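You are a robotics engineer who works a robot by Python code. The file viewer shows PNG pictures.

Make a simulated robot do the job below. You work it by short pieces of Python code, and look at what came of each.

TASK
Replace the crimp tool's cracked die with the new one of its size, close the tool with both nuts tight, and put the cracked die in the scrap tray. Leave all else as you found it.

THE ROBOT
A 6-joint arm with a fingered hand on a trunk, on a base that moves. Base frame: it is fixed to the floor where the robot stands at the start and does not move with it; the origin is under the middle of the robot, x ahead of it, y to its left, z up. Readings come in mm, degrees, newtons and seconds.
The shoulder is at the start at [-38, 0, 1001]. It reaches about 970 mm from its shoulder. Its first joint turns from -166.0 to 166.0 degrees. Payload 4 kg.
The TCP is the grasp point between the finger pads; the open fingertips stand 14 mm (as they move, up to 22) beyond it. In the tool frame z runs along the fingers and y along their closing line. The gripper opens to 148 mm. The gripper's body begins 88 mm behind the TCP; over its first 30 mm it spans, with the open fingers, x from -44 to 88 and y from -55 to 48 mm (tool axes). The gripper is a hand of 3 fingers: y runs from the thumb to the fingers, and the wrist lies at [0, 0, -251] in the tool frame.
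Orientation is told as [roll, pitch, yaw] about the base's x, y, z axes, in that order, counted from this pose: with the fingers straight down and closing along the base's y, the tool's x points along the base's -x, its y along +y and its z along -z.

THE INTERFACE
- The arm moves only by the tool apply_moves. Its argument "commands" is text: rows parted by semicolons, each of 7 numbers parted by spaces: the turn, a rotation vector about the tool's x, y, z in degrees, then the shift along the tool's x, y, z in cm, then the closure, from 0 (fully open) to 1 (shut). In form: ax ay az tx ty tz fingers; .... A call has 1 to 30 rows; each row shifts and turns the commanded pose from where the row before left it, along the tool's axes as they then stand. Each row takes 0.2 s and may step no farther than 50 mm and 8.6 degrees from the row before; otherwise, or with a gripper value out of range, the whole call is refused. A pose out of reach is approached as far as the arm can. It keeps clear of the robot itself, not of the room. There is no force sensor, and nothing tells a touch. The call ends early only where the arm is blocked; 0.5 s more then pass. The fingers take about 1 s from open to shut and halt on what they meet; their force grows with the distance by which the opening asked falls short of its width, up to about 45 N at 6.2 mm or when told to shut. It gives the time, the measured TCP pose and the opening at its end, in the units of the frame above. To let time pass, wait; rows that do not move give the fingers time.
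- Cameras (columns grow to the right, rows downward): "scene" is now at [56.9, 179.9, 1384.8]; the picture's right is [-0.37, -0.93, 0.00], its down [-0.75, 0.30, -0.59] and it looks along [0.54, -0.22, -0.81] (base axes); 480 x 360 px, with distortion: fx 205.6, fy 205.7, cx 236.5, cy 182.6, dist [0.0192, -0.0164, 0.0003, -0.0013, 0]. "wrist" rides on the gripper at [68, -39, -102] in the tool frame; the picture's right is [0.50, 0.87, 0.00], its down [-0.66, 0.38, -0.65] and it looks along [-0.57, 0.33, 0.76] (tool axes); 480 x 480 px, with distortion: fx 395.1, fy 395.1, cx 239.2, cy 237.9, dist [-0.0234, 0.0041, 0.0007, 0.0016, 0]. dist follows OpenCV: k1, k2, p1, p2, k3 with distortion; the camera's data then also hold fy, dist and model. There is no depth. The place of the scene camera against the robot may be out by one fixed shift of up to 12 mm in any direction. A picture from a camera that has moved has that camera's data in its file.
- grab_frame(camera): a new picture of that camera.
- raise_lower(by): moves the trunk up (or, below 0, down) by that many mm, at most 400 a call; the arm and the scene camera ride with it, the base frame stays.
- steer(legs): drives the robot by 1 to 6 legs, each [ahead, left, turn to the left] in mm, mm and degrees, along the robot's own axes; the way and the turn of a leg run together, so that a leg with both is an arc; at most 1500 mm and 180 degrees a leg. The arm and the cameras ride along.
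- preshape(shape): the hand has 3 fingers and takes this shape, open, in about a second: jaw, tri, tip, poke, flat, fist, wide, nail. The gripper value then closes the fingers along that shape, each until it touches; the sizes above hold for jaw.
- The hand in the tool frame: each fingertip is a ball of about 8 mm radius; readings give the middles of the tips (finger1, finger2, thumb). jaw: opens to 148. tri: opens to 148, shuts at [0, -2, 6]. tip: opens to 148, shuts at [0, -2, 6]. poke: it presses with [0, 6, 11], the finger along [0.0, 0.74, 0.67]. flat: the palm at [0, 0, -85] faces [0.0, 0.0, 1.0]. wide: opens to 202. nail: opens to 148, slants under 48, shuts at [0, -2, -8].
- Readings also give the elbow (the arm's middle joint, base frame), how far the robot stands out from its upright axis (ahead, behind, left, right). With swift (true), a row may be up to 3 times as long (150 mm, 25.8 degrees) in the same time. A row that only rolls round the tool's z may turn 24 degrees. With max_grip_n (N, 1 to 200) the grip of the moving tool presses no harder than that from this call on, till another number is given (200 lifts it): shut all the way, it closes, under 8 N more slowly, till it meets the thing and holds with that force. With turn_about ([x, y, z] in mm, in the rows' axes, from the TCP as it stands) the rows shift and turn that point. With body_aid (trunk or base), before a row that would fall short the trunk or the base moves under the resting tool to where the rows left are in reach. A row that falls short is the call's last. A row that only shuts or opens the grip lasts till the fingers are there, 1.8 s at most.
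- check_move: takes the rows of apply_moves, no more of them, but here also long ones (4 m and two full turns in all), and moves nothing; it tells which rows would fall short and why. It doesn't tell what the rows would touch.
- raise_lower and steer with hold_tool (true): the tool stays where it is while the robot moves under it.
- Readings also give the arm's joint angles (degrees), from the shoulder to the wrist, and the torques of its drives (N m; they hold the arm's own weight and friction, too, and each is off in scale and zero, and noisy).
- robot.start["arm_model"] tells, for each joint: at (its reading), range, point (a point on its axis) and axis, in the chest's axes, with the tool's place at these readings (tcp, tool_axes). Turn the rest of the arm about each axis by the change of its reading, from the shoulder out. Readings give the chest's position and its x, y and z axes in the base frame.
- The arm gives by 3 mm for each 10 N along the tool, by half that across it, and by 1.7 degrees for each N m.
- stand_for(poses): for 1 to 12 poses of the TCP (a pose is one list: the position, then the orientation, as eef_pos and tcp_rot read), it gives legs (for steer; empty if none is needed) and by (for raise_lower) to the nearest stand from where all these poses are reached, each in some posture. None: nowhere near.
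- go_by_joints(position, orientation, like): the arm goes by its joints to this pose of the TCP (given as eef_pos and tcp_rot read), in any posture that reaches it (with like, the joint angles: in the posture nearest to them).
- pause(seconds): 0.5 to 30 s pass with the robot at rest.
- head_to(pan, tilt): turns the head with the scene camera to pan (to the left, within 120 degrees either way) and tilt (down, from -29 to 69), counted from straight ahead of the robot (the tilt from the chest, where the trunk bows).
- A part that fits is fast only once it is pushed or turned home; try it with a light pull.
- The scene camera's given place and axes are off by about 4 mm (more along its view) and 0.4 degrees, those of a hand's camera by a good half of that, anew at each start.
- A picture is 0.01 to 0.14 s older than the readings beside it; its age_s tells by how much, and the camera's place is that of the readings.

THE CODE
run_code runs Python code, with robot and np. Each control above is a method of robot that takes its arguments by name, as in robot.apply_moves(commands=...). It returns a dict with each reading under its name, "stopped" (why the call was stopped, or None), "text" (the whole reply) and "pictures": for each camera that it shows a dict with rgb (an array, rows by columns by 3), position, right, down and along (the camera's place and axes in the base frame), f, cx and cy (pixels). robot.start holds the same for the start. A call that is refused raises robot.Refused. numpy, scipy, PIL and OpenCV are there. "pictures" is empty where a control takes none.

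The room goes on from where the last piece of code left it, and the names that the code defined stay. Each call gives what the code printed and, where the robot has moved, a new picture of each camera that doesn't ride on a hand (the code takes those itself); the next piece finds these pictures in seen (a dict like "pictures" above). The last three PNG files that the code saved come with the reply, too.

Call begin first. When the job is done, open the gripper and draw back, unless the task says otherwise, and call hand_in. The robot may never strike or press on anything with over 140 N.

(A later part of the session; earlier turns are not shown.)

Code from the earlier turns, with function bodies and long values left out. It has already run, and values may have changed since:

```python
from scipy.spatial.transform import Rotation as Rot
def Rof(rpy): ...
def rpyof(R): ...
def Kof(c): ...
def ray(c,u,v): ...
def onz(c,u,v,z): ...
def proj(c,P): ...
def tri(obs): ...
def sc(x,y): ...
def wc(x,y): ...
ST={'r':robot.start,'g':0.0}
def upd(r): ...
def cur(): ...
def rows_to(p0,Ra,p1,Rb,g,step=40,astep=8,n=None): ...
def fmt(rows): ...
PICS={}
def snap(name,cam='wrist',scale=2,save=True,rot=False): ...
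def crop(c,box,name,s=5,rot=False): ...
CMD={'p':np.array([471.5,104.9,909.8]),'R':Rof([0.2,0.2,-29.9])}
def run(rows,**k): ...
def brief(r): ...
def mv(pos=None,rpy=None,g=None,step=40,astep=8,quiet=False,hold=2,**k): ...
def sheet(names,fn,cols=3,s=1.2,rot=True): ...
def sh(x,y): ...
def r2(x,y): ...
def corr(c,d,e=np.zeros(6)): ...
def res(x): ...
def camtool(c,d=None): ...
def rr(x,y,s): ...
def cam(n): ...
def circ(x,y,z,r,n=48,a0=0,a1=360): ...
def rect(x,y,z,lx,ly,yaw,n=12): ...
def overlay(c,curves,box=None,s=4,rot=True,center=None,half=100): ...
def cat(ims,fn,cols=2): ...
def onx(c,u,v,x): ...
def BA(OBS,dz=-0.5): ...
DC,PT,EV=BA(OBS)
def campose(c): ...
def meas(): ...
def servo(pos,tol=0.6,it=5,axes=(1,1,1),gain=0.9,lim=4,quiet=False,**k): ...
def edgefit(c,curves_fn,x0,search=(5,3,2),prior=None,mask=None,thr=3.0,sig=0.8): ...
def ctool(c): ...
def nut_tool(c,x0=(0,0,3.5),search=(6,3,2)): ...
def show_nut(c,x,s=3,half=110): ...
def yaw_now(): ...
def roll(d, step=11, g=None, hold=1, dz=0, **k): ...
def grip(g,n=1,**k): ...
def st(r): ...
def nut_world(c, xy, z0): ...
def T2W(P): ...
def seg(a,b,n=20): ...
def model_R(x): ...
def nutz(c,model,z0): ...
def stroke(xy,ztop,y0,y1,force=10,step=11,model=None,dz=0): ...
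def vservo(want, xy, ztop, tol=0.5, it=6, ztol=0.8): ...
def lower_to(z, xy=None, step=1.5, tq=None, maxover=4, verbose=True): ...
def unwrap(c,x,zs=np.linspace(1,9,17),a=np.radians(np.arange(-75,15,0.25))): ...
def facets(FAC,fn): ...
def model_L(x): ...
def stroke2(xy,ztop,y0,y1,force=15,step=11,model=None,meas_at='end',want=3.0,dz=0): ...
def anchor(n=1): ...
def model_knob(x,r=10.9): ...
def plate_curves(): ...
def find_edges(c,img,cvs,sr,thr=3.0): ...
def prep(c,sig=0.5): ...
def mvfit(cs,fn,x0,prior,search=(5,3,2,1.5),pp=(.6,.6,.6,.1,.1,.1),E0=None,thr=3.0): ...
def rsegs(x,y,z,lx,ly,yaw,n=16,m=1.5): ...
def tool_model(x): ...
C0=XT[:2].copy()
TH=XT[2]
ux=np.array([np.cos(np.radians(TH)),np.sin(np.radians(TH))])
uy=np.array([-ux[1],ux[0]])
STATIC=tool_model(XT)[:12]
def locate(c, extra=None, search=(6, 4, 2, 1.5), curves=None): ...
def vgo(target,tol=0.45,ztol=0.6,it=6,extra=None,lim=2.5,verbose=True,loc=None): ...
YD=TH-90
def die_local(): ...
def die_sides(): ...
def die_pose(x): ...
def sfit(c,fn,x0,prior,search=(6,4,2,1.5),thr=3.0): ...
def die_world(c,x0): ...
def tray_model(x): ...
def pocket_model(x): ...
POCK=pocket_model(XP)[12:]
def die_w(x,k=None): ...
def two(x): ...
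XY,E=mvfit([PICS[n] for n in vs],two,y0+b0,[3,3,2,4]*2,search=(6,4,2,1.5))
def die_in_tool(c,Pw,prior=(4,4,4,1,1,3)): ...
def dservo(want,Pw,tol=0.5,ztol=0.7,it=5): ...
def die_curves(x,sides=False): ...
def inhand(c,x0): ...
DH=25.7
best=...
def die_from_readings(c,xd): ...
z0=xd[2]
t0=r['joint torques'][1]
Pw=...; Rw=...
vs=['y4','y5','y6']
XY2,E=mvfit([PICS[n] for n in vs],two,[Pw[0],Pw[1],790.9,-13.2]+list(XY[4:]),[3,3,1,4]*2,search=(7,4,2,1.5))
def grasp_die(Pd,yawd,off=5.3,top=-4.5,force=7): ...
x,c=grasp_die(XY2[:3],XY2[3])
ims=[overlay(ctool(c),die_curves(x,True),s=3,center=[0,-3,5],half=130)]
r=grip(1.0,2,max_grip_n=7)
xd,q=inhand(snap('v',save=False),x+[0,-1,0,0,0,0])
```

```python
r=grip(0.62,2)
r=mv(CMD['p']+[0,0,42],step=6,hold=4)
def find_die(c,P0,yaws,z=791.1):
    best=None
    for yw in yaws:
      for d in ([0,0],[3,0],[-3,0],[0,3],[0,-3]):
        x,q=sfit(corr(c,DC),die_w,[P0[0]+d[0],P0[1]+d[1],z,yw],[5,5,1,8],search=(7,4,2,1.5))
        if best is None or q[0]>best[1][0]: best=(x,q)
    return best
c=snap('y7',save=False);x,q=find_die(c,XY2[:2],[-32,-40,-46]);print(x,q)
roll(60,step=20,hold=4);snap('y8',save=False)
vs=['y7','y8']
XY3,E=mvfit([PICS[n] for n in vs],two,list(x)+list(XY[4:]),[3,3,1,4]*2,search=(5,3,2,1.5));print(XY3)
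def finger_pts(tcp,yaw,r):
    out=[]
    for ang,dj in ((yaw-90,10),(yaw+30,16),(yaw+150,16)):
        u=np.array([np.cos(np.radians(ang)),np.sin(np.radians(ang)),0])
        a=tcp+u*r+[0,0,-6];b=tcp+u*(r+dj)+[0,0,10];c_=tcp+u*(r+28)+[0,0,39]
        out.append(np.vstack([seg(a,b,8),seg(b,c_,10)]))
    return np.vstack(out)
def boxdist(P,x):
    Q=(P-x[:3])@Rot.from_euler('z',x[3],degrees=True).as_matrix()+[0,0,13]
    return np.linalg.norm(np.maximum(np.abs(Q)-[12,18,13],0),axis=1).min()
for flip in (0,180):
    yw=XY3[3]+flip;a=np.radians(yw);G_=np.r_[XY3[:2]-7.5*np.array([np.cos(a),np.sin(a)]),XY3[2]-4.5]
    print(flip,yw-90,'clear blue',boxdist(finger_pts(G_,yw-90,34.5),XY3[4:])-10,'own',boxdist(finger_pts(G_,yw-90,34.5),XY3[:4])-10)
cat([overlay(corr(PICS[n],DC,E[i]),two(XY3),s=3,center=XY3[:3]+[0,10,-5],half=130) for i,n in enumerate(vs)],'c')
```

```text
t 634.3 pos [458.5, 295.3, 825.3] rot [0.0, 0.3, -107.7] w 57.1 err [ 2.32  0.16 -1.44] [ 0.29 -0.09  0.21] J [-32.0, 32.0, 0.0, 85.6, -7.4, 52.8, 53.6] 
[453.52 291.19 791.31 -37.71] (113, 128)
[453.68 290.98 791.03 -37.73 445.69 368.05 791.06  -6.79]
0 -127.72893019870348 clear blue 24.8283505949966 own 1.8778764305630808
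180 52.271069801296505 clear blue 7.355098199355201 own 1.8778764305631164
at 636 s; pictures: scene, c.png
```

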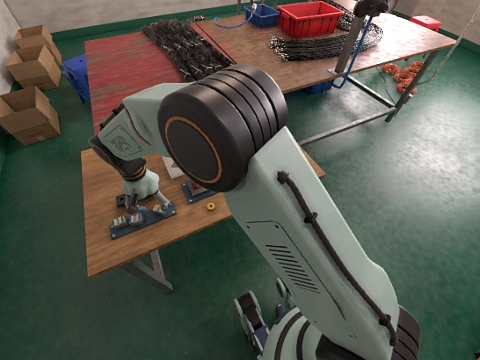

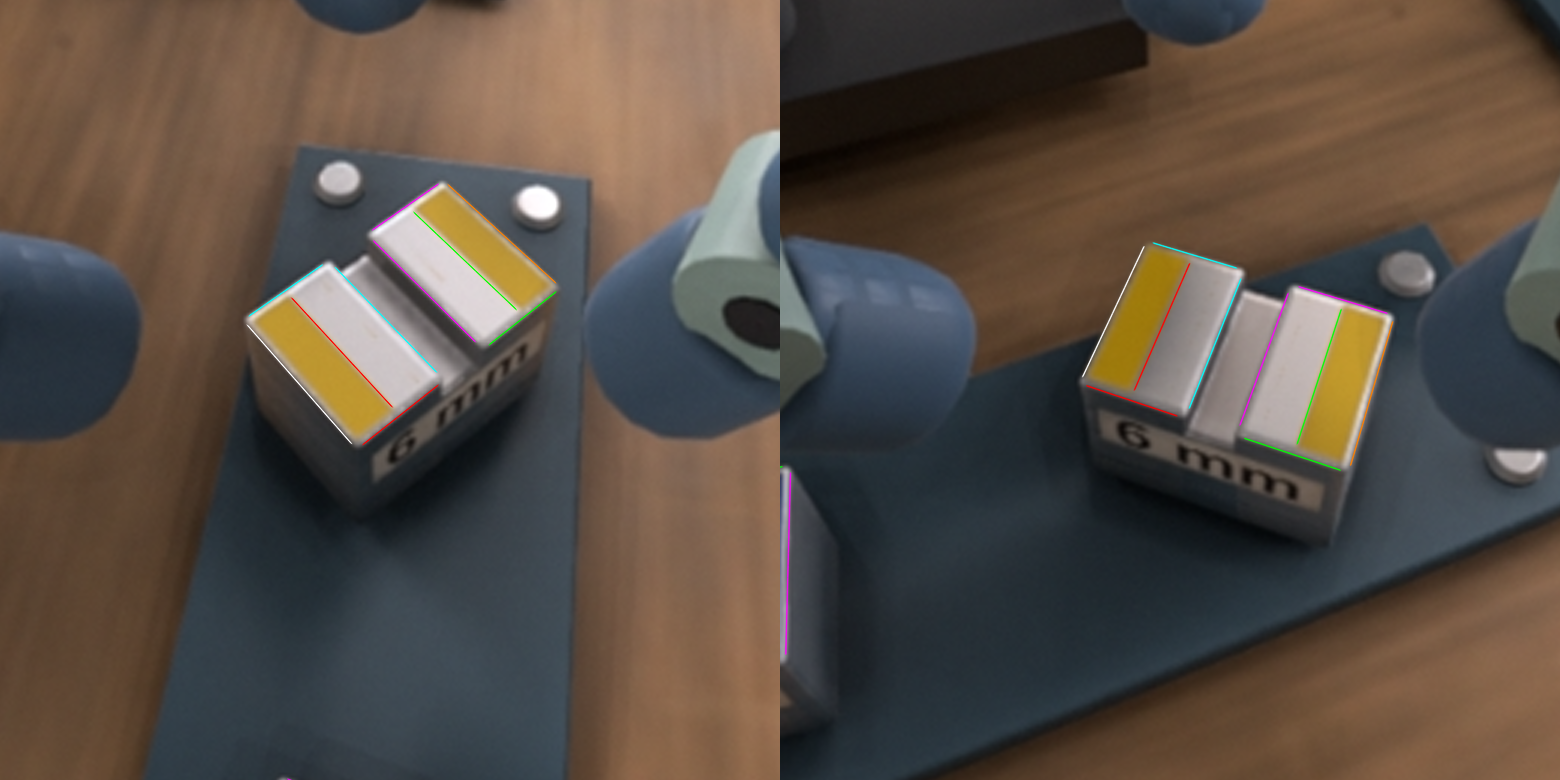

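```python
def grasp_die(Pd,yawd,off=5.3,top=-4.5,g=0.67,x0=0.3):
    a=np.radians(yawd);G_=np.r_[Pd[:2]+off*np.array([np.cos(a),np.sin(a)]),Pd[2]+top]
    roll(yawd-90-yaw_now(),step=20,g=g)
    mv([G_[0],G_[1],max(CMD['p'][2],Pd[2]+24)],[0,0,yawd-90],g=g,hold=4,step=10)
    mv([G_[0],G_[1],Pd[2]+24],step=6,hold=3)
    x,c=dservo([x0,-off,23],Pd,ztol=2,tol=0.7)
    mv(CMD['p']-[0,0,x[2]-top-0.5],step=4,hold=3)
    x,c=dservo([x0,-off,top],Pd,tol=0.6,ztol=0.8,it=5)
    return x,c
x,c=grasp_die(XY3[:3],XY3[3],off=-8,top=-4.5,g=0.62)
ims=[overlay(ctool(c),die_curves(x,True),s=3,center=[0,3,5],half=130)]
r=grip(1.0,2,max_grip_n=7);st(r)
xd,q=inhand(snap('v',save=False),x+[0,-1,0,0,0,0]);print(xd,q)
ims.append(overlay(ctool(PICS['v']),die_curves(xd,True),s=3,center=[0,3,5],half=130))
cat(ims,'c')
```

```text
t 638.1 pos [446.7, 296.0, 825.8] rot [-0.1, 0.0, -127.5] w 57.1 err [-0.65  0.12 -0.94] [0.06 0.08 0.23] J [-32.7, 31.1, 0.0, 87.3, -7.6, 52.4, 74.4] 
t 639.2 pos [448.5, 294.6, 814.9] rot [-0.1, 0.0, -127.5] w 57.1 err [ 1.15 -1.28 -0.14] [0.06 0.08 0.23] J [-32.6, 32.1, 0.0, 87.4, -7.7, 51.3, 74.4] 
   [-0.41  7.42 25.54  0.66 -0.14 -0.15] (114, 128)
   [-0.21  8.43 23.67  0.55 -0.23 -0.17] (113, 128)
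t 642.2 pos [447.8, 296.6, 784.6] rot [-0.1, 0.0, -127.5] w 57.1 err [ 1.21  0.9  -0.63] [0.06 0.08 0.23] J [-32.3, 34.6, 0.0, 88.5, -8.1, 47.7, 74.7] 
   [ 0.46  8.56 -4.23  0.46 -0.23 -0.2 ] (114, 128)
yaw -127.5 cmd -127.7 [447.9, 296.5, 784.4] w 23.2 T [-2.2, -26.96, 0.19, -8.49, 0.3, 0.07, -0.06] tips [ 24.   12.8   4.3 -23.3  12.9   5.4   0.7  -8.5   4.8]
[ 0.63  8.61 -4.18  0.27 -5.48  3.42] (94, 166)
at 645 s; pictures: scene, c.png
```

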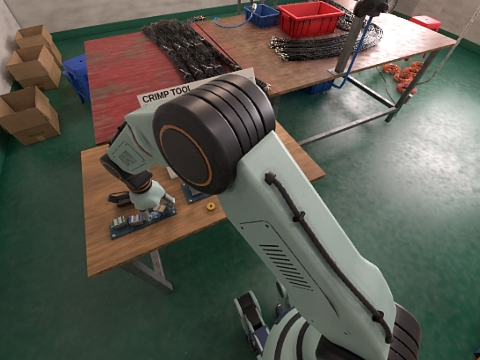

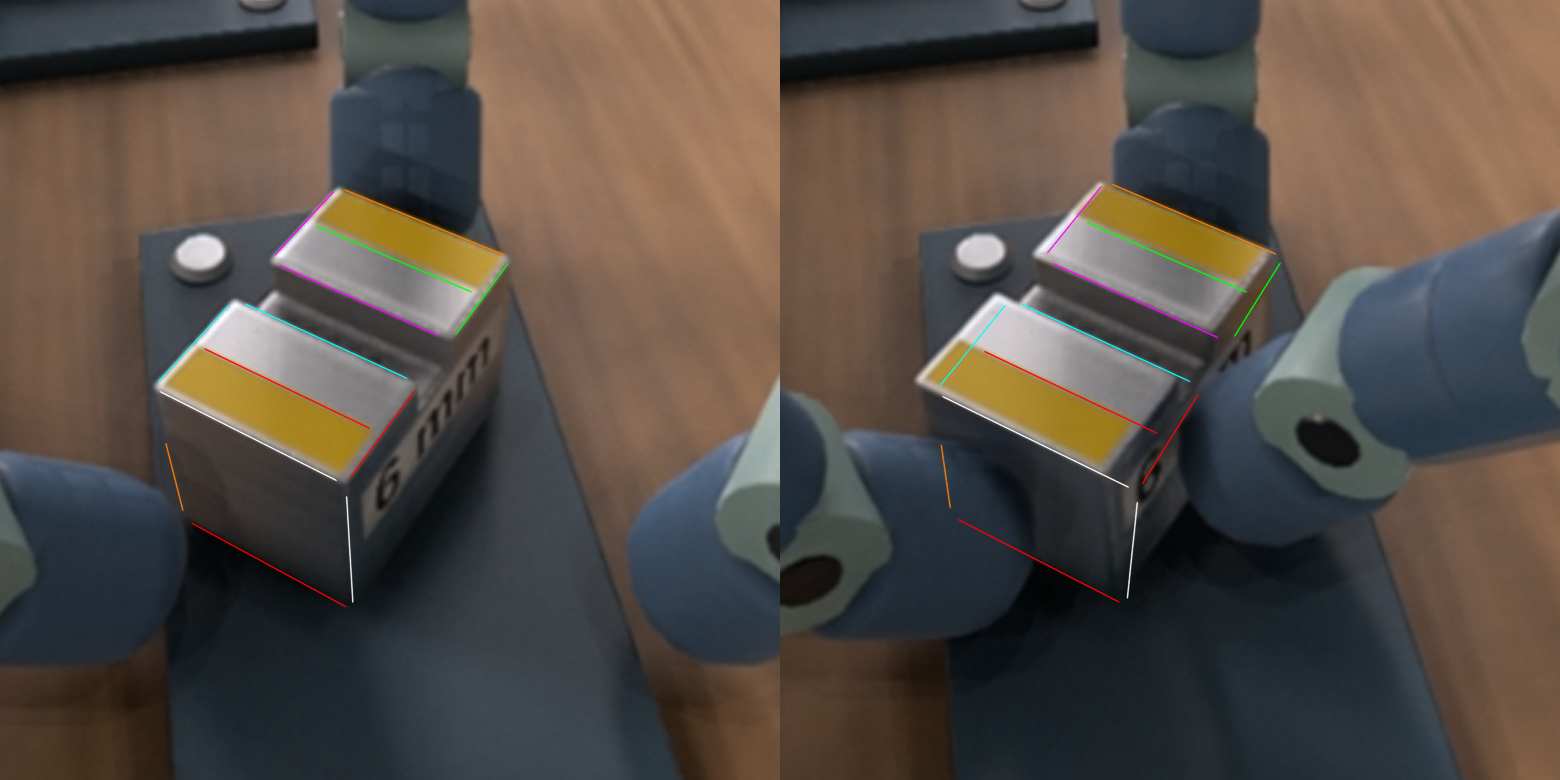

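```python
def inhand_ms(c,x0,dys=(0,1.5,3,-1.5),dxs=(0,)):
    best=None
    for dy in dys:
      for dx in dxs:
        x,q=inhand(c,np.array(x0)+[dx,dy,0,0,0,0])
        if best is None or q[0]>best[1][0]: best=(x,q)
    return best
xd,q=inhand_ms(PICS['v'],[0.5,10,-4.2,0,0,0]);print(xd,q)
ims=[overlay(ctool(PICS['v']),die_curves(xd,True),s=3,center=[0,3,5],half=130)]
for i in range(2):
    r=mv(CMD['p']+[0,0,2.5],quiet=True,step=1.5,hold=3);st(r)
    xd,q=inhand_ms(snap('v',save=False),xd,dys=(0,1,-1));print(xd,q)
ims.append(overlay(ctool(PICS['v']),die_curves(xd,True),s=3,center=[0,3,5],half=130))
cat(ims,'c')
```

```text
[ 0.61 10.94 -4.16  0.18 -0.17  0.  ] (132, 166)
yaw -127.5 cmd -127.7 [447.4, 296.1, 786.6] w 21.1 T [-2.29, -27.33, 0.43, -8.69, 0.25, 0.03, -0.09] tips [ 23.9  11.8   6.4 -23.3  13.1   4.9  -0.9  -7.7   5.2]
[ 0.69 12.49 -3.36  0.24  3.67  0.5 ] (134, 166)
yaw -127.5 cmd -127.7 [449.2, 296.2, 789.1] w 21.1 T [-2.05, -27.4, 0.49, -8.98, 0.26, 0.04, -0.06] tips [ 24.1  11.7   4.3 -22.5  12.6   5.5  -0.9  -7.7   5.2]
[ 0.68 12.37 -3.58  0.4   3.31  0.49] (136, 166)
at 648 s; pictures: scene, c.png
```

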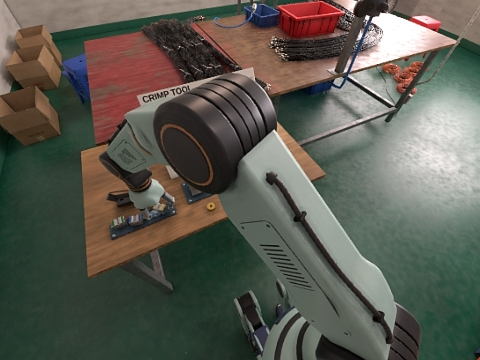

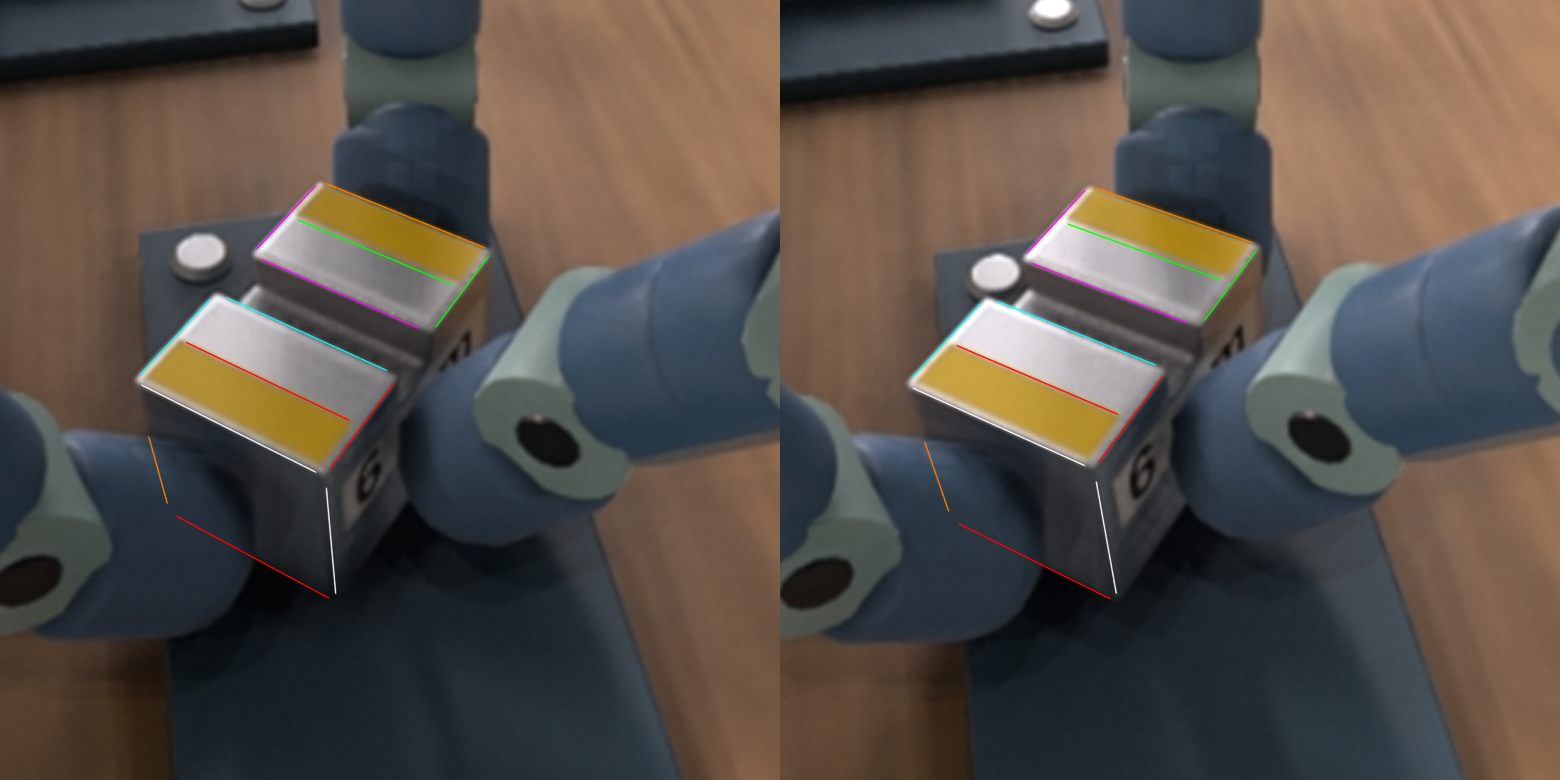

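```python
z0=xd[2]
for i in range(8):
    r=mv(CMD['p']-[0,0,1.2],quiet=True,hold=3)
    xd,q=inhand_ms(snap('v',save=False),xd,dys=(0,-1));Pw,Rw=die_from_readings(PICS['v'],xd);print(xd,q,Pw,r['joint torques'][1])
    if xd[2]<z0-0.3 or abs(xd[4])<1.5: break
r=grip(0.62,2)
c=snap('v',save=False);xd,q=inhand_ms(c,[0.6,11.5,-4,0,0,0],dys=(0,1,-1));Pw,Rw=die_from_readings(c,xd);print(xd,q,Pw)
Pw[2]=791.05
r=mv(CMD['p']+campose(c)[1]@(xd[:3]-[0.5,6.3,-4.5]),step=2,hold=3)
x,c=dservo([0.5,6.3,-4.5],Pw,tol=0.6,ztol=0.8,it=4)
r=grip(0.935,3,max_grip_n=8);st(r)
xd,q=inhand_ms(snap('v',save=False),x);print(xd,q)
ims=[overlay(ctool(PICS['v']),die_curves(xd,True),s=3,center=[0,3,5],half=130)]
cat(ims,'c',1)
```

```text
[ 0.57 12.21 -3.8   0.82  3.49  0.22] (134, 166) [457.29 289.46 793.39] -27.35
[ 0.53 11.87 -3.74  0.79  2.22  0.14] (132, 166) [456.83 288.78 791.39] -27.32
[ 0.57 12.07 -3.62  0.66  2.23  0.45] (133, 166) [457.37 288.98 790.33] -27.38
[ 0.74 11.68 -3.95  0.38  0.67  0.32] (133, 166) [456.91 289.93 790.52] -26.69
[ 0.69 11.45 -3.51  0.14 -0.3   0.31] (127, 166) [456.7  289.94 790.17]
t 654.2 pos [452.1, 292.7, 784.6] rot [-0.1, 0.0, -127.5] w 57.3 err [ 1.31 -0.01  0.16] [0.06 0.08 0.23] J [-31.7, 35.0, 0.0, 87.9, -7.9, 47.9, 74.0] 
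   [ 1.38  5.64 -4.93  0.49 -0.29  0.24] (112, 128)
   [ 0.41  5.91 -4.94  0.47 -0.26  0.19] (109, 128)
yaw -127.5 cmd -127.7 [453.0, 293.3, 784.5] w 31.6 T [-2.06, -27.2, 0.28, -8.42, 0.35, -0.01, -0.05] tips [ 23.    9.6   5.9 -23.9  10.1   5.4   0.3 -16.8   3.8]
[-0.17  1.81 -4.86  0.13 -0.22  0.11] (124, 166)
at 657 s; pictures: scene, c.png
```

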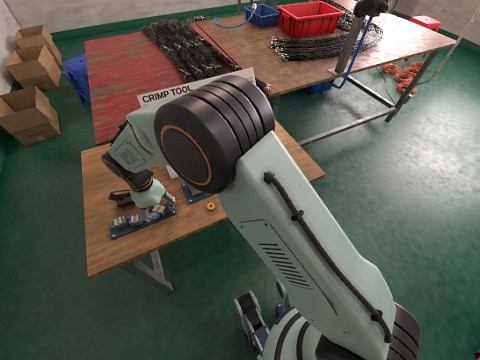

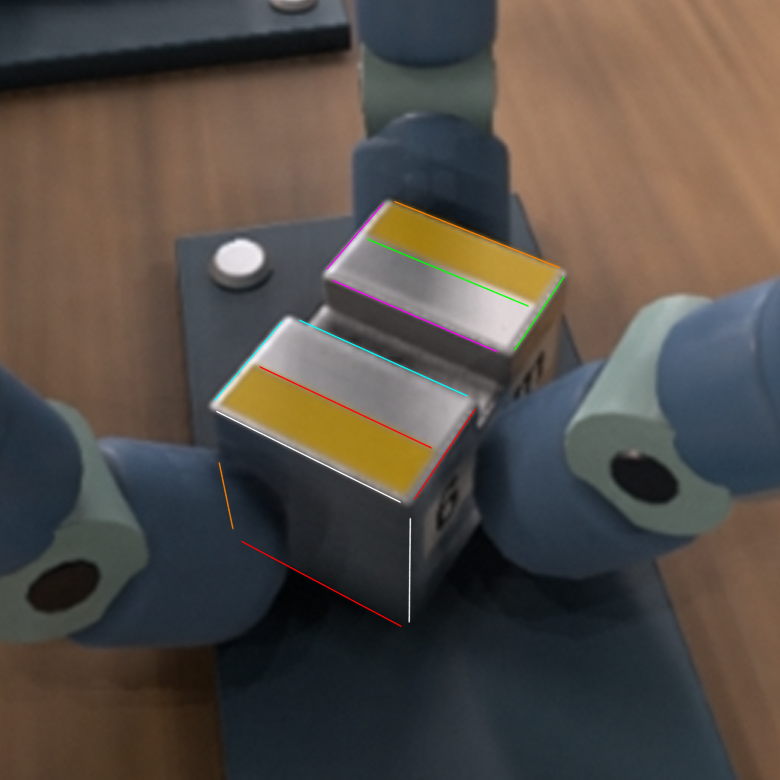

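```python
for i in range(3):
    r=mv(CMD['p']+[0,0,2.5],quiet=True,step=1.5,hold=3);st(r)
    xd,q=inhand_ms(snap('v',save=False),xd,dys=(0,1,-1));print(xd,q)
for d in ([0,6,0],[6,-6,0],[-6,0,0]):
    r=mv(CMD['p']+d,quiet=True,step=4,hold=3)
    xd,q=inhand_ms(snap('v',save=False),xd,dys=(0,1,-1));print(xd,q)
st(r)
cat([overlay(ctool(PICS['v']),die_curves(xd,True),s=3,center=[0,3,5],half=130)],'c',1)
```

```text
yaw -127.5 cmd -127.7 [452.3, 293.6, 787.4] w 31.6 T [-1.92, -27.54, 0.52, -8.53, 0.25, 0.09, -0.1] tips [ 23.    9.6   5.9 -23.9  10.1   5.4   0.3 -16.8   3.8]
[-0.27  1.7  -4.76  0.17 -0.26  0.07] (127, 166)
yaw -127.5 cmd -127.7 [452.0, 294.8, 788.3] w 31.1 T [-2.29, -27.63, 0.33, -8.72, 0.33, 0.06, -0.13] tips [ 23.    9.6   5.9 -23.9  10.1   5.4   0.3 -16.8   3.8]
[-0.22  1.73 -4.68  0.9   0.11  0.17] (137, 166)
yaw -127.5 cmd -127.7 [451.8, 293.9, 792.2] w 31.3 T [-2.13, -27.91, 0.34, -8.8, 0.37, 0.09, -0.13] tips [ 23.    9.6   5.9 -23.   10.2   5.5   0.3 -16.8   3.8]
[-0.01  2.03 -4.59  0.76 -0.22  0.41] (134, 166)
[ 0.    2.04 -4.61  0.8  -0.29  0.39] (129, 166)
[ 0.26  1.91 -4.82  0.04 -0.88  0.08] (132, 166)
[ 0.46  2.12 -4.7  -0.25 -0.92 -0.38] (135, 166)
yaw -127.5 cmd -127.7 [451.8, 294.3, 791.7] w 32.7 T [-2.09, -27.08, 0.62, -8.6, 0.26, 0.13, -0.09] tips [ 23.6  11.3   6.  -23.   10.2   5.5   0.7 -17.1   3.3]
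at 664 s; pictures: scene, c.png
```

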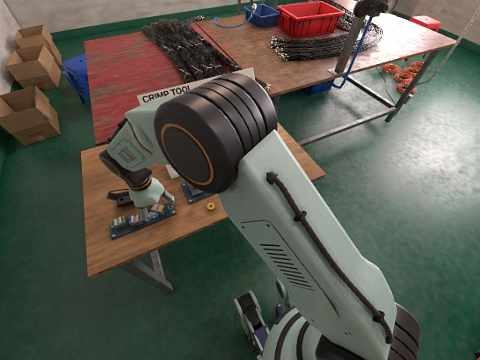

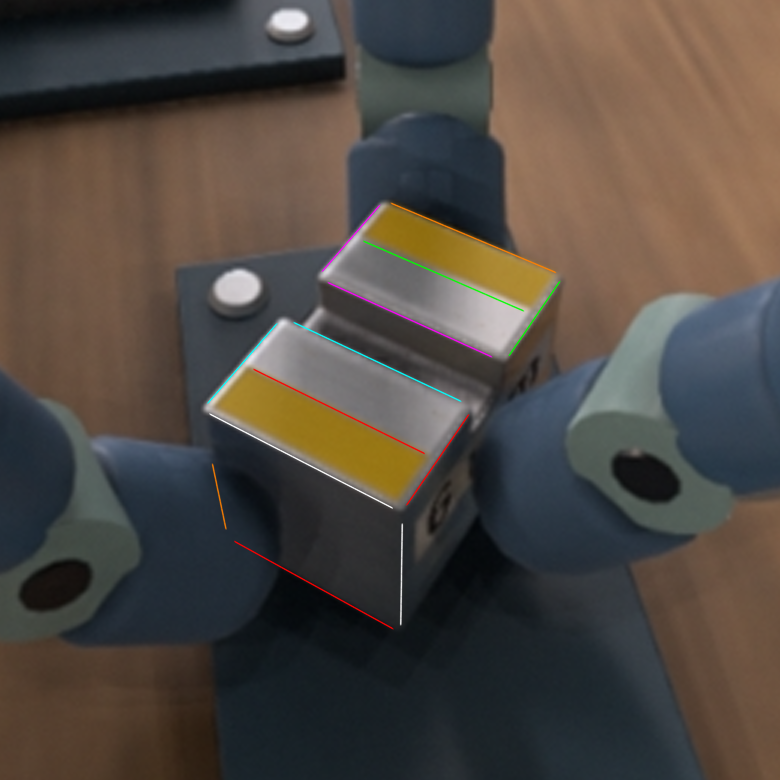

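```python
r=mv(CMD['p']+[0,0,74],step=6);anchor()
xd,q=inhand_ms(snap('v',save=False),xd,dys=(0,1,-1));print(xd,q)
r=mv(None,[0,0,YD],astep=4)
r=mv([*(C0-2*ux),866],step=10,hold=3)
def dw(verbose=True):
    global xd
    c=snap('v',save=False)
    p_,R_,c2=locate(c)
    xd,q=inhand_ms(c,xd,dys=(0,))
    t,Rm=die_pose(xd);Pw=p_+R_@t;Rw=R_@Rm;B=Pw-Rw[:,2]*DH
    rel=lambda P: np.array([(P[:2]-C0)@ux,(P[:2]-C0)@uy,P[2]])
    eul=Rot.from_matrix(Rw).as_euler('xyz',degrees=True)-[0,0,TH];eul[2]=(eul[2]+90)%180-90
    if verbose: print('TCP',rel(p_),'| hand',xd,q,'| bottom',rel(B),'ang',eul,'T',ST['r']['joint torques'][:2],ST['r']['joint torques'][3])
    return B,eul,p_,c2,Rw
B,eul,p_,c2,Rw=dw()
r=mv(CMD['p']+np.r_[C0-B[:2],-25],step=5,hold=3)
B,eul,p_,c2,Rw=dw()
ims=[overlay(c2,STATIC+POCK,s=2)]
r=mv(CMD['p']+np.r_[C0-B[:2],-18],step=4,hold=3)
B,eul,p_,c2,Rw=dw()
ims+=[overlay(c2,STATIC+POCK,s=2)]
cat(ims,'c')
```

```text
t 667.2 pos [451.0, 291.3, 865.7] rot [-0.1, 0.1, -127.5] w 32.0 err [ 0.2  -2.34 -0.6 ] [0.14 0.02 0.23] J [-32.7, 28.1, 0.0, 85.4, -7.2, 57.2, 73.5] 
[ 0.25  1.87 -4.24 -0.31 -2.54  0.42] (122, 166)
t 669.9 pos [451.3, 293.9, 866.8] rot [-0.2, 0.0, -86.5] w 32.0 err [0.5  1.5  0.91] [-0.01  0.2  -0.06] J [-32.7, 28.4, 0.0, 84.9, -7.2, 57.5, 32.7] 
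t 674.6 pos [505.1, 104.3, 866.4] rot [-0.2, 0.1, -86.6] w 32.1 err [2.93 0.54 0.39] [ 0.09  0.21 -0.16] J [-11.6, 24.3, 0.0, 89.7, -2.8, 55.1, 9.6] 
TCP [  0.57   0.71 866.62] | hand [-0.22  1.41 -4.31  0.43 -3.54 -0.16] (124, 166) | bottom [  3.51   0.61 845.27] ang [ 0.27 -3.41 -0.34] T [-1.03, -25.96] -9.55
t 676.5 pos [500.8, 103.7, 840.9] rot [-0.2, 0.0, -86.6] w 32.1 err [ 2.1   0.77 -0.11] [-0.01  0.2  -0.16] J [-11.5, 25.8, 0.0, 91.9, -2.9, 51.4, 9.7] 
TCP [ -3.44   0.13 841.06] | hand [-0.26  1.44 -4.21  0.4  -3.79 -0.29] (128, 166) | bottom [ -0.33  -0.01 819.63] ang [ 0.29 -3.71 -0.38] T [-0.57, -25.91] -9.26
t 678.2 pos [499.1, 104.9, 821.8] rot [-0.2, 0.0, -86.6] w 32.1 err [ 0.07  1.94 -1.21] [-0.01  0.2  -0.16] J [-11.4, 27.3, 0.0, 92.7, -3.0, 49.1, 9.8] 
TCP [ -4.11   0.26 822.63] | hand [-0.09  1.26 -4.42  0.6  -3.66  0.15] (128, 166) | bottom [ -1.25   0.37 801.39] ang [ 0.42 -3.55  0.03] T [-1.09, -25.96] -8.74
at 678 s; pictures: scene, c.png
```

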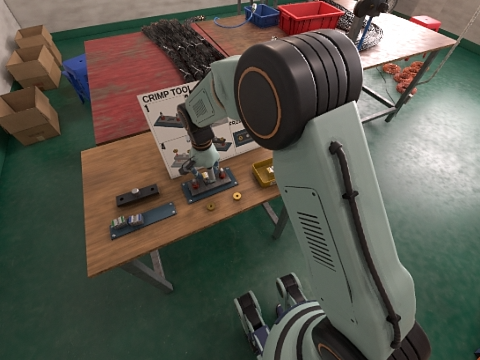

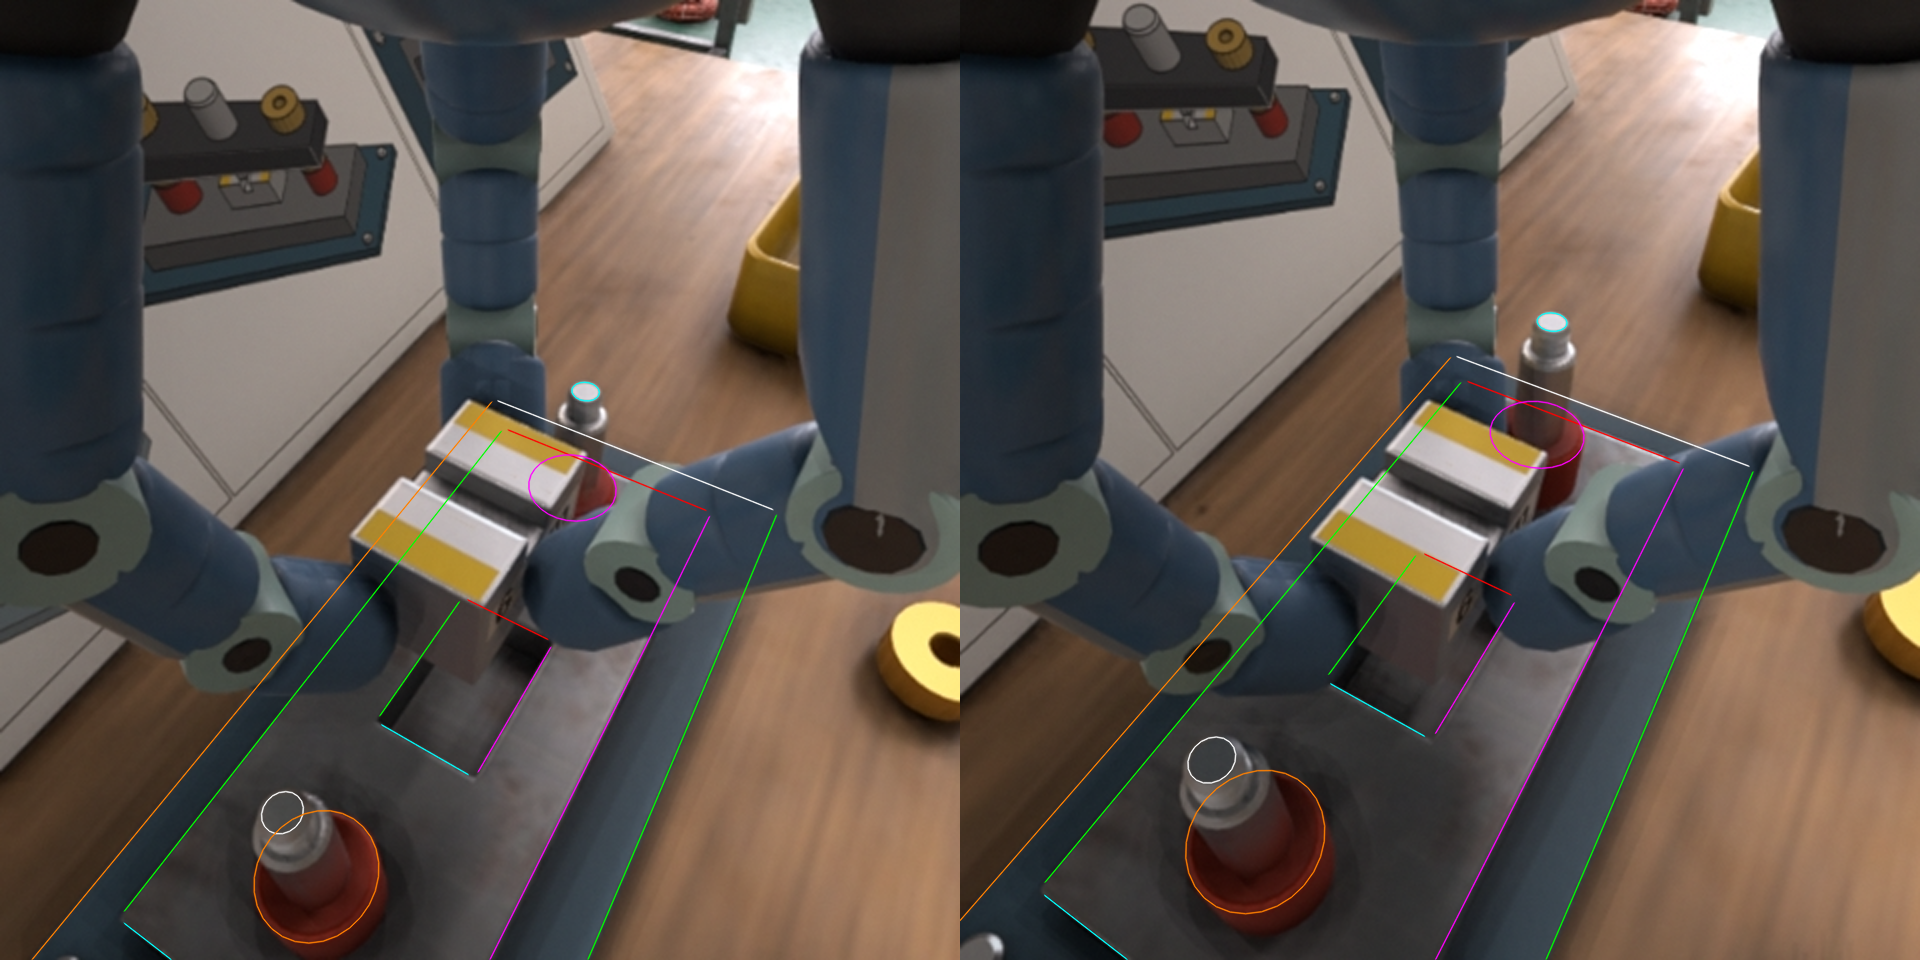

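```python
def level(B,eul,p_,gain=1.0):
    # turn the hand about the die's bottom so that the die stands square
    Rt=Rot.from_euler('z',TH,degrees=True)
    dR=(Rt*Rot.from_euler('xyz',gain*np.array(eul),degrees=True).inv()*Rt.inv()).as_matrix()
    d=dR@(p_-B)-(p_-B)
    return mv(CMD['p']+d,dR@CMD['R'],quiet=True,astep=1.5,hold=3)
level(B,eul,p_)
B,eul,p_,c2,Rw=dw()
r=mv(CMD['p']+np.r_[C0-B[:2],785-B[2]],step=3,hold=3,quiet=True)
B,eul,p_,c2,Rw=dw()
if np.abs(eul).max()>0.7: level(B,eul,p_);B,eul,p_,c2,Rw=dw()
for i in range(7):
    e=np.r_[C0,780.6]-B
    if np.abs(e[:2]).max()<0.35 and abs(e[2])<0.8: break
    mv(CMD['p']+np.clip(e,-3,3)*[.65,.65,.8],quiet=True,step=1,hold=3)
    B,eul,p_,c2,Rw=dw()
cat([overlay(c2,POCK,s=4,center=np.r_[C0,792],half=150)],'c',1)
```

```text
TCP [ -1.66   0.34 823.04] | hand [-0.15  1.4  -4.25  0.57 -3.95  0.03] (134, 166) | bottom [  0.26   0.19 801.5 ] ang [-0.12 -0.61 -0.11] T [-0.86, -26.51] -8.83
TCP [ -3.07   1.58 808.42] | hand [ 0.17  1.49 -4.24  0.22 -3.81 -0.19] (129, 166) | bottom [ -1.12   1.58 786.86] ang [-0.48 -0.47 -0.3 ] T [-0.74, -27.25] -8.51
TCP [ -1.2    0.33 805.95] | hand [ 0.21  1.43 -4.28  0.27 -3.72 -0.19] (125, 166) | bottom [  0.65   0.39 784.44] ang [-0.44 -0.4  -0.3 ] T [-0.84, -26.82] -8.22
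TCP [ -1.43  -0.55 803.2 ] | hand [ 0.21  1.42 -4.28  0.24 -3.54 -0.19] (121, 166) | bottom [  0.31  -0.51 781.69] ang [-0.46 -0.19 -0.31] T [-0.61, -26.93] -8.79
TCP [ -1.34  -0.52 801.59] | hand [ 0.2   1.41 -4.28  0.25 -3.51 -0.16] (122, 166) | bottom [  0.4   -0.48 780.08] ang [-0.47 -0.19 -0.31] T [-0.71, -27.41] -8.63
TCP [ -2.47   0.75 802.32] | hand [ 0.08  1.49 -4.1   0.02 -3.61 -0.23] (122, 166) | bottom [ -0.61   0.57 780.63] ang [-0.67 -0.31 -0.33] T [-0.76, -26.82] -8.84
TCP [ -1.46   0.27 802.71] | hand [ 0.37  1.36 -4.15 -0.03 -3.95 -0.23] (126, 166) | bottom [  0.41   0.36 781.07] ang [-0.72 -0.62 -0.33] T [-0.45, -26.74] -8.79
TCP [ -1.47   0.3  802.17] | hand [ 0.31  1.28 -4.16 -0.21 -3.76 -0.3 ] (123, 166) | bottom [  0.24   0.24 780.55] ang [-0.91 -0.43 -0.43] T [-0.72, -27.14] -8.56
at 688 s; pictures: scene, c.png
```

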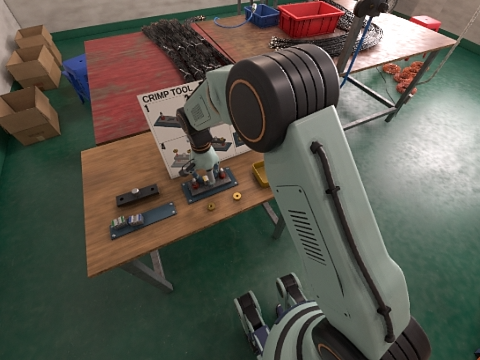

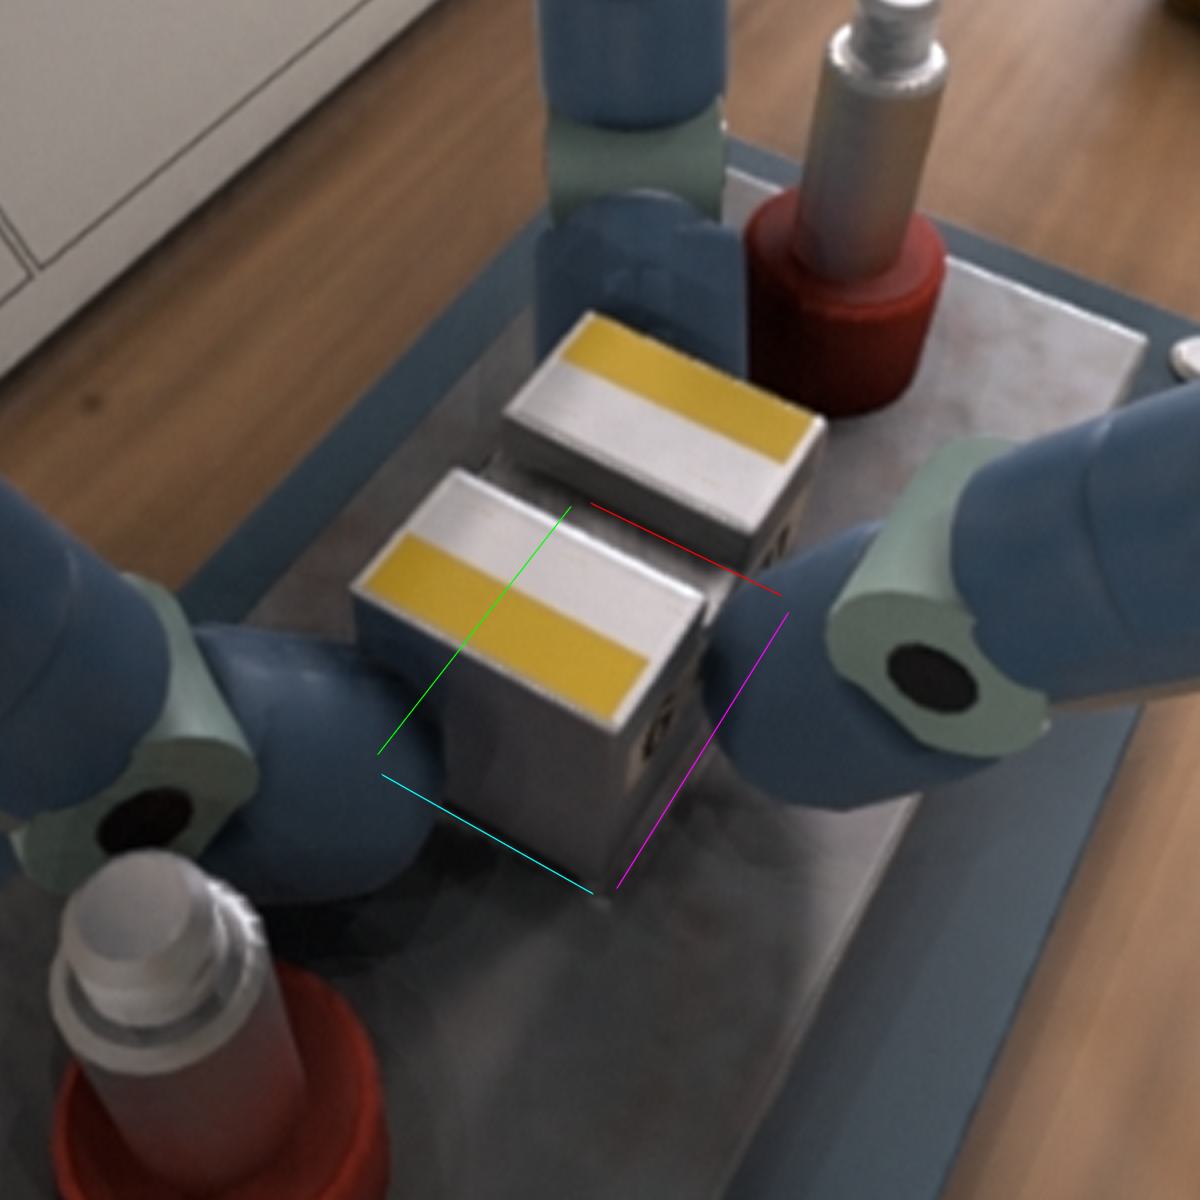

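```python
z0=xd[2]
for i in range(10):
    mv(CMD['p']+[0,0,-1.1],quiet=True,step=0.6,hold=2)
    B,eul,p_,c2,Rw=dw()
    if p_[2]<795.9 or xd[2]<z0-1.2 or ST['r']['joint torques'][1]>-23: break
cat([overlay(c2,POCK,s=4,center=np.r_[C0,792],half=150)],'c',1)
```

```text
TCP [ -2.28  -0.18 800.71] | hand [ 0.26  1.23 -4.01 -0.31 -4.26 -0.33] (125, 166) | bottom [ -0.4   -0.32 778.95] ang [-1.   -0.93 -0.44] T [-1.0, -26.88] -8.44
TCP [ -2.69  -1.02 799.91] | hand [ 0.35  1.15 -4.08 -0.18 -4.29 -0.32] (129, 166) | bottom [ -0.87  -1.02 778.22] ang [-0.87 -0.96 -0.45] T [-1.1, -26.66] -8.59
TCP [ -2.56  -1.   799.04] | hand [ 0.91  0.84 -5.01  1.01 -4.05  0.03] (127, 166) | bottom [ -1.11   0.12 778.28] ang [ 0.33 -0.72 -0.1 ] T [-1.25, -27.05] -8.61
TCP [ -2.39  -1.01 797.91] | hand [ 0.67  1.33 -5.21  1.12 -2.7   0.01] (127, 166) | bottom [ -1.03  -0.08 777.33] ang [ 0.45  0.61 -0.16] T [-0.4, -25.8] -7.45
TCP [ -2.41  -1.01 797.92] | hand [ 0.65  1.36 -5.19  1.11 -2.8   0.06] (125, 166) | bottom [ -0.98  -0.11 777.32] ang [ 0.43  0.51 -0.11] T [-1.07, -25.61] -7.58
TCP [ -1.94  -0.84 796.7 ] | hand [ 0.65  1.97 -5.94  1.22  0.32  0.25] (125, 166) | bottom [ -1.24   0.12 776.86] ang [0.57 3.61 0.06] T [-0.88, -25.22] -6.24
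at 695 s; pictures: scene, c.png
```

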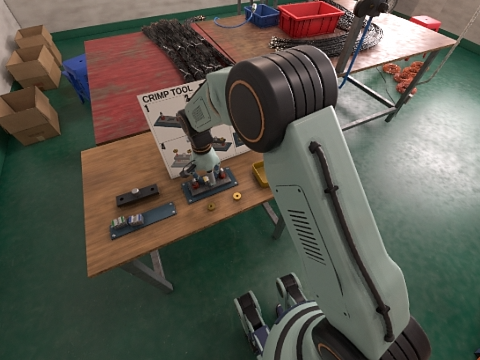

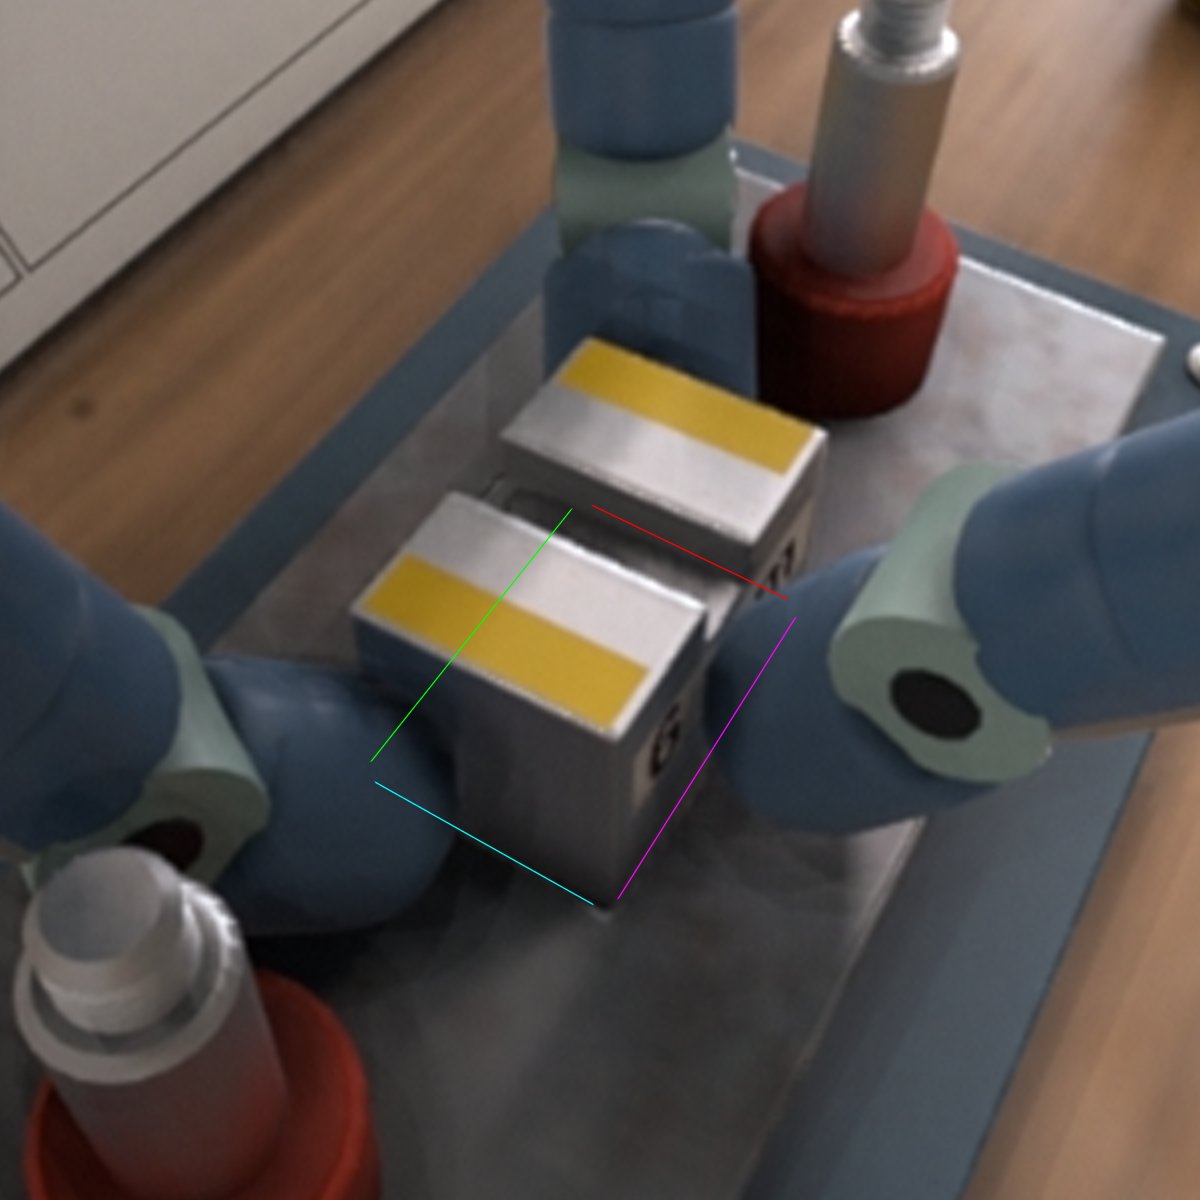

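```python
mv(CMD['p']+np.r_[ux*0.9+uy*0.4,1.2],quiet=True,step=0.6,hold=3)
B,eul,p_,c2,Rw=dw()
for i in range(3):
    e=C0-B[:2]
    if abs(e@ux)<0.45 or B[2]<776: break
    mv(CMD['p']+np.r_[ux*np.clip(e@ux,-0.7,0.7),0],quiet=True,step=0.6,hold=3)
    B,eul,p_,c2,Rw=dw()
cat([overlay(c2,POCK,s=4,center=np.r_[C0,792],half=150)],'c',1)
```

```text
TCP [ -1.88  -0.82 797.24] | hand [ 0.71  1.67 -5.39  0.6  -0.97 -0.03] (119, 166) | bottom [ -0.96  -0.09 776.84] ang [-0.08  2.37 -0.22] T [-0.77, -26.46] -8.05
TCP [ -1.43   0.11 796.77] | hand [-0.4   2.06 -3.9  -0.43 -2.29 -0.1 ] (121, 166) | bottom [  0.39  -0.75 774.86] ang [-1.1   1.02 -0.23] T [-0.48, -26.8] -8.56
at 697 s; pictures: scene, c.png
```

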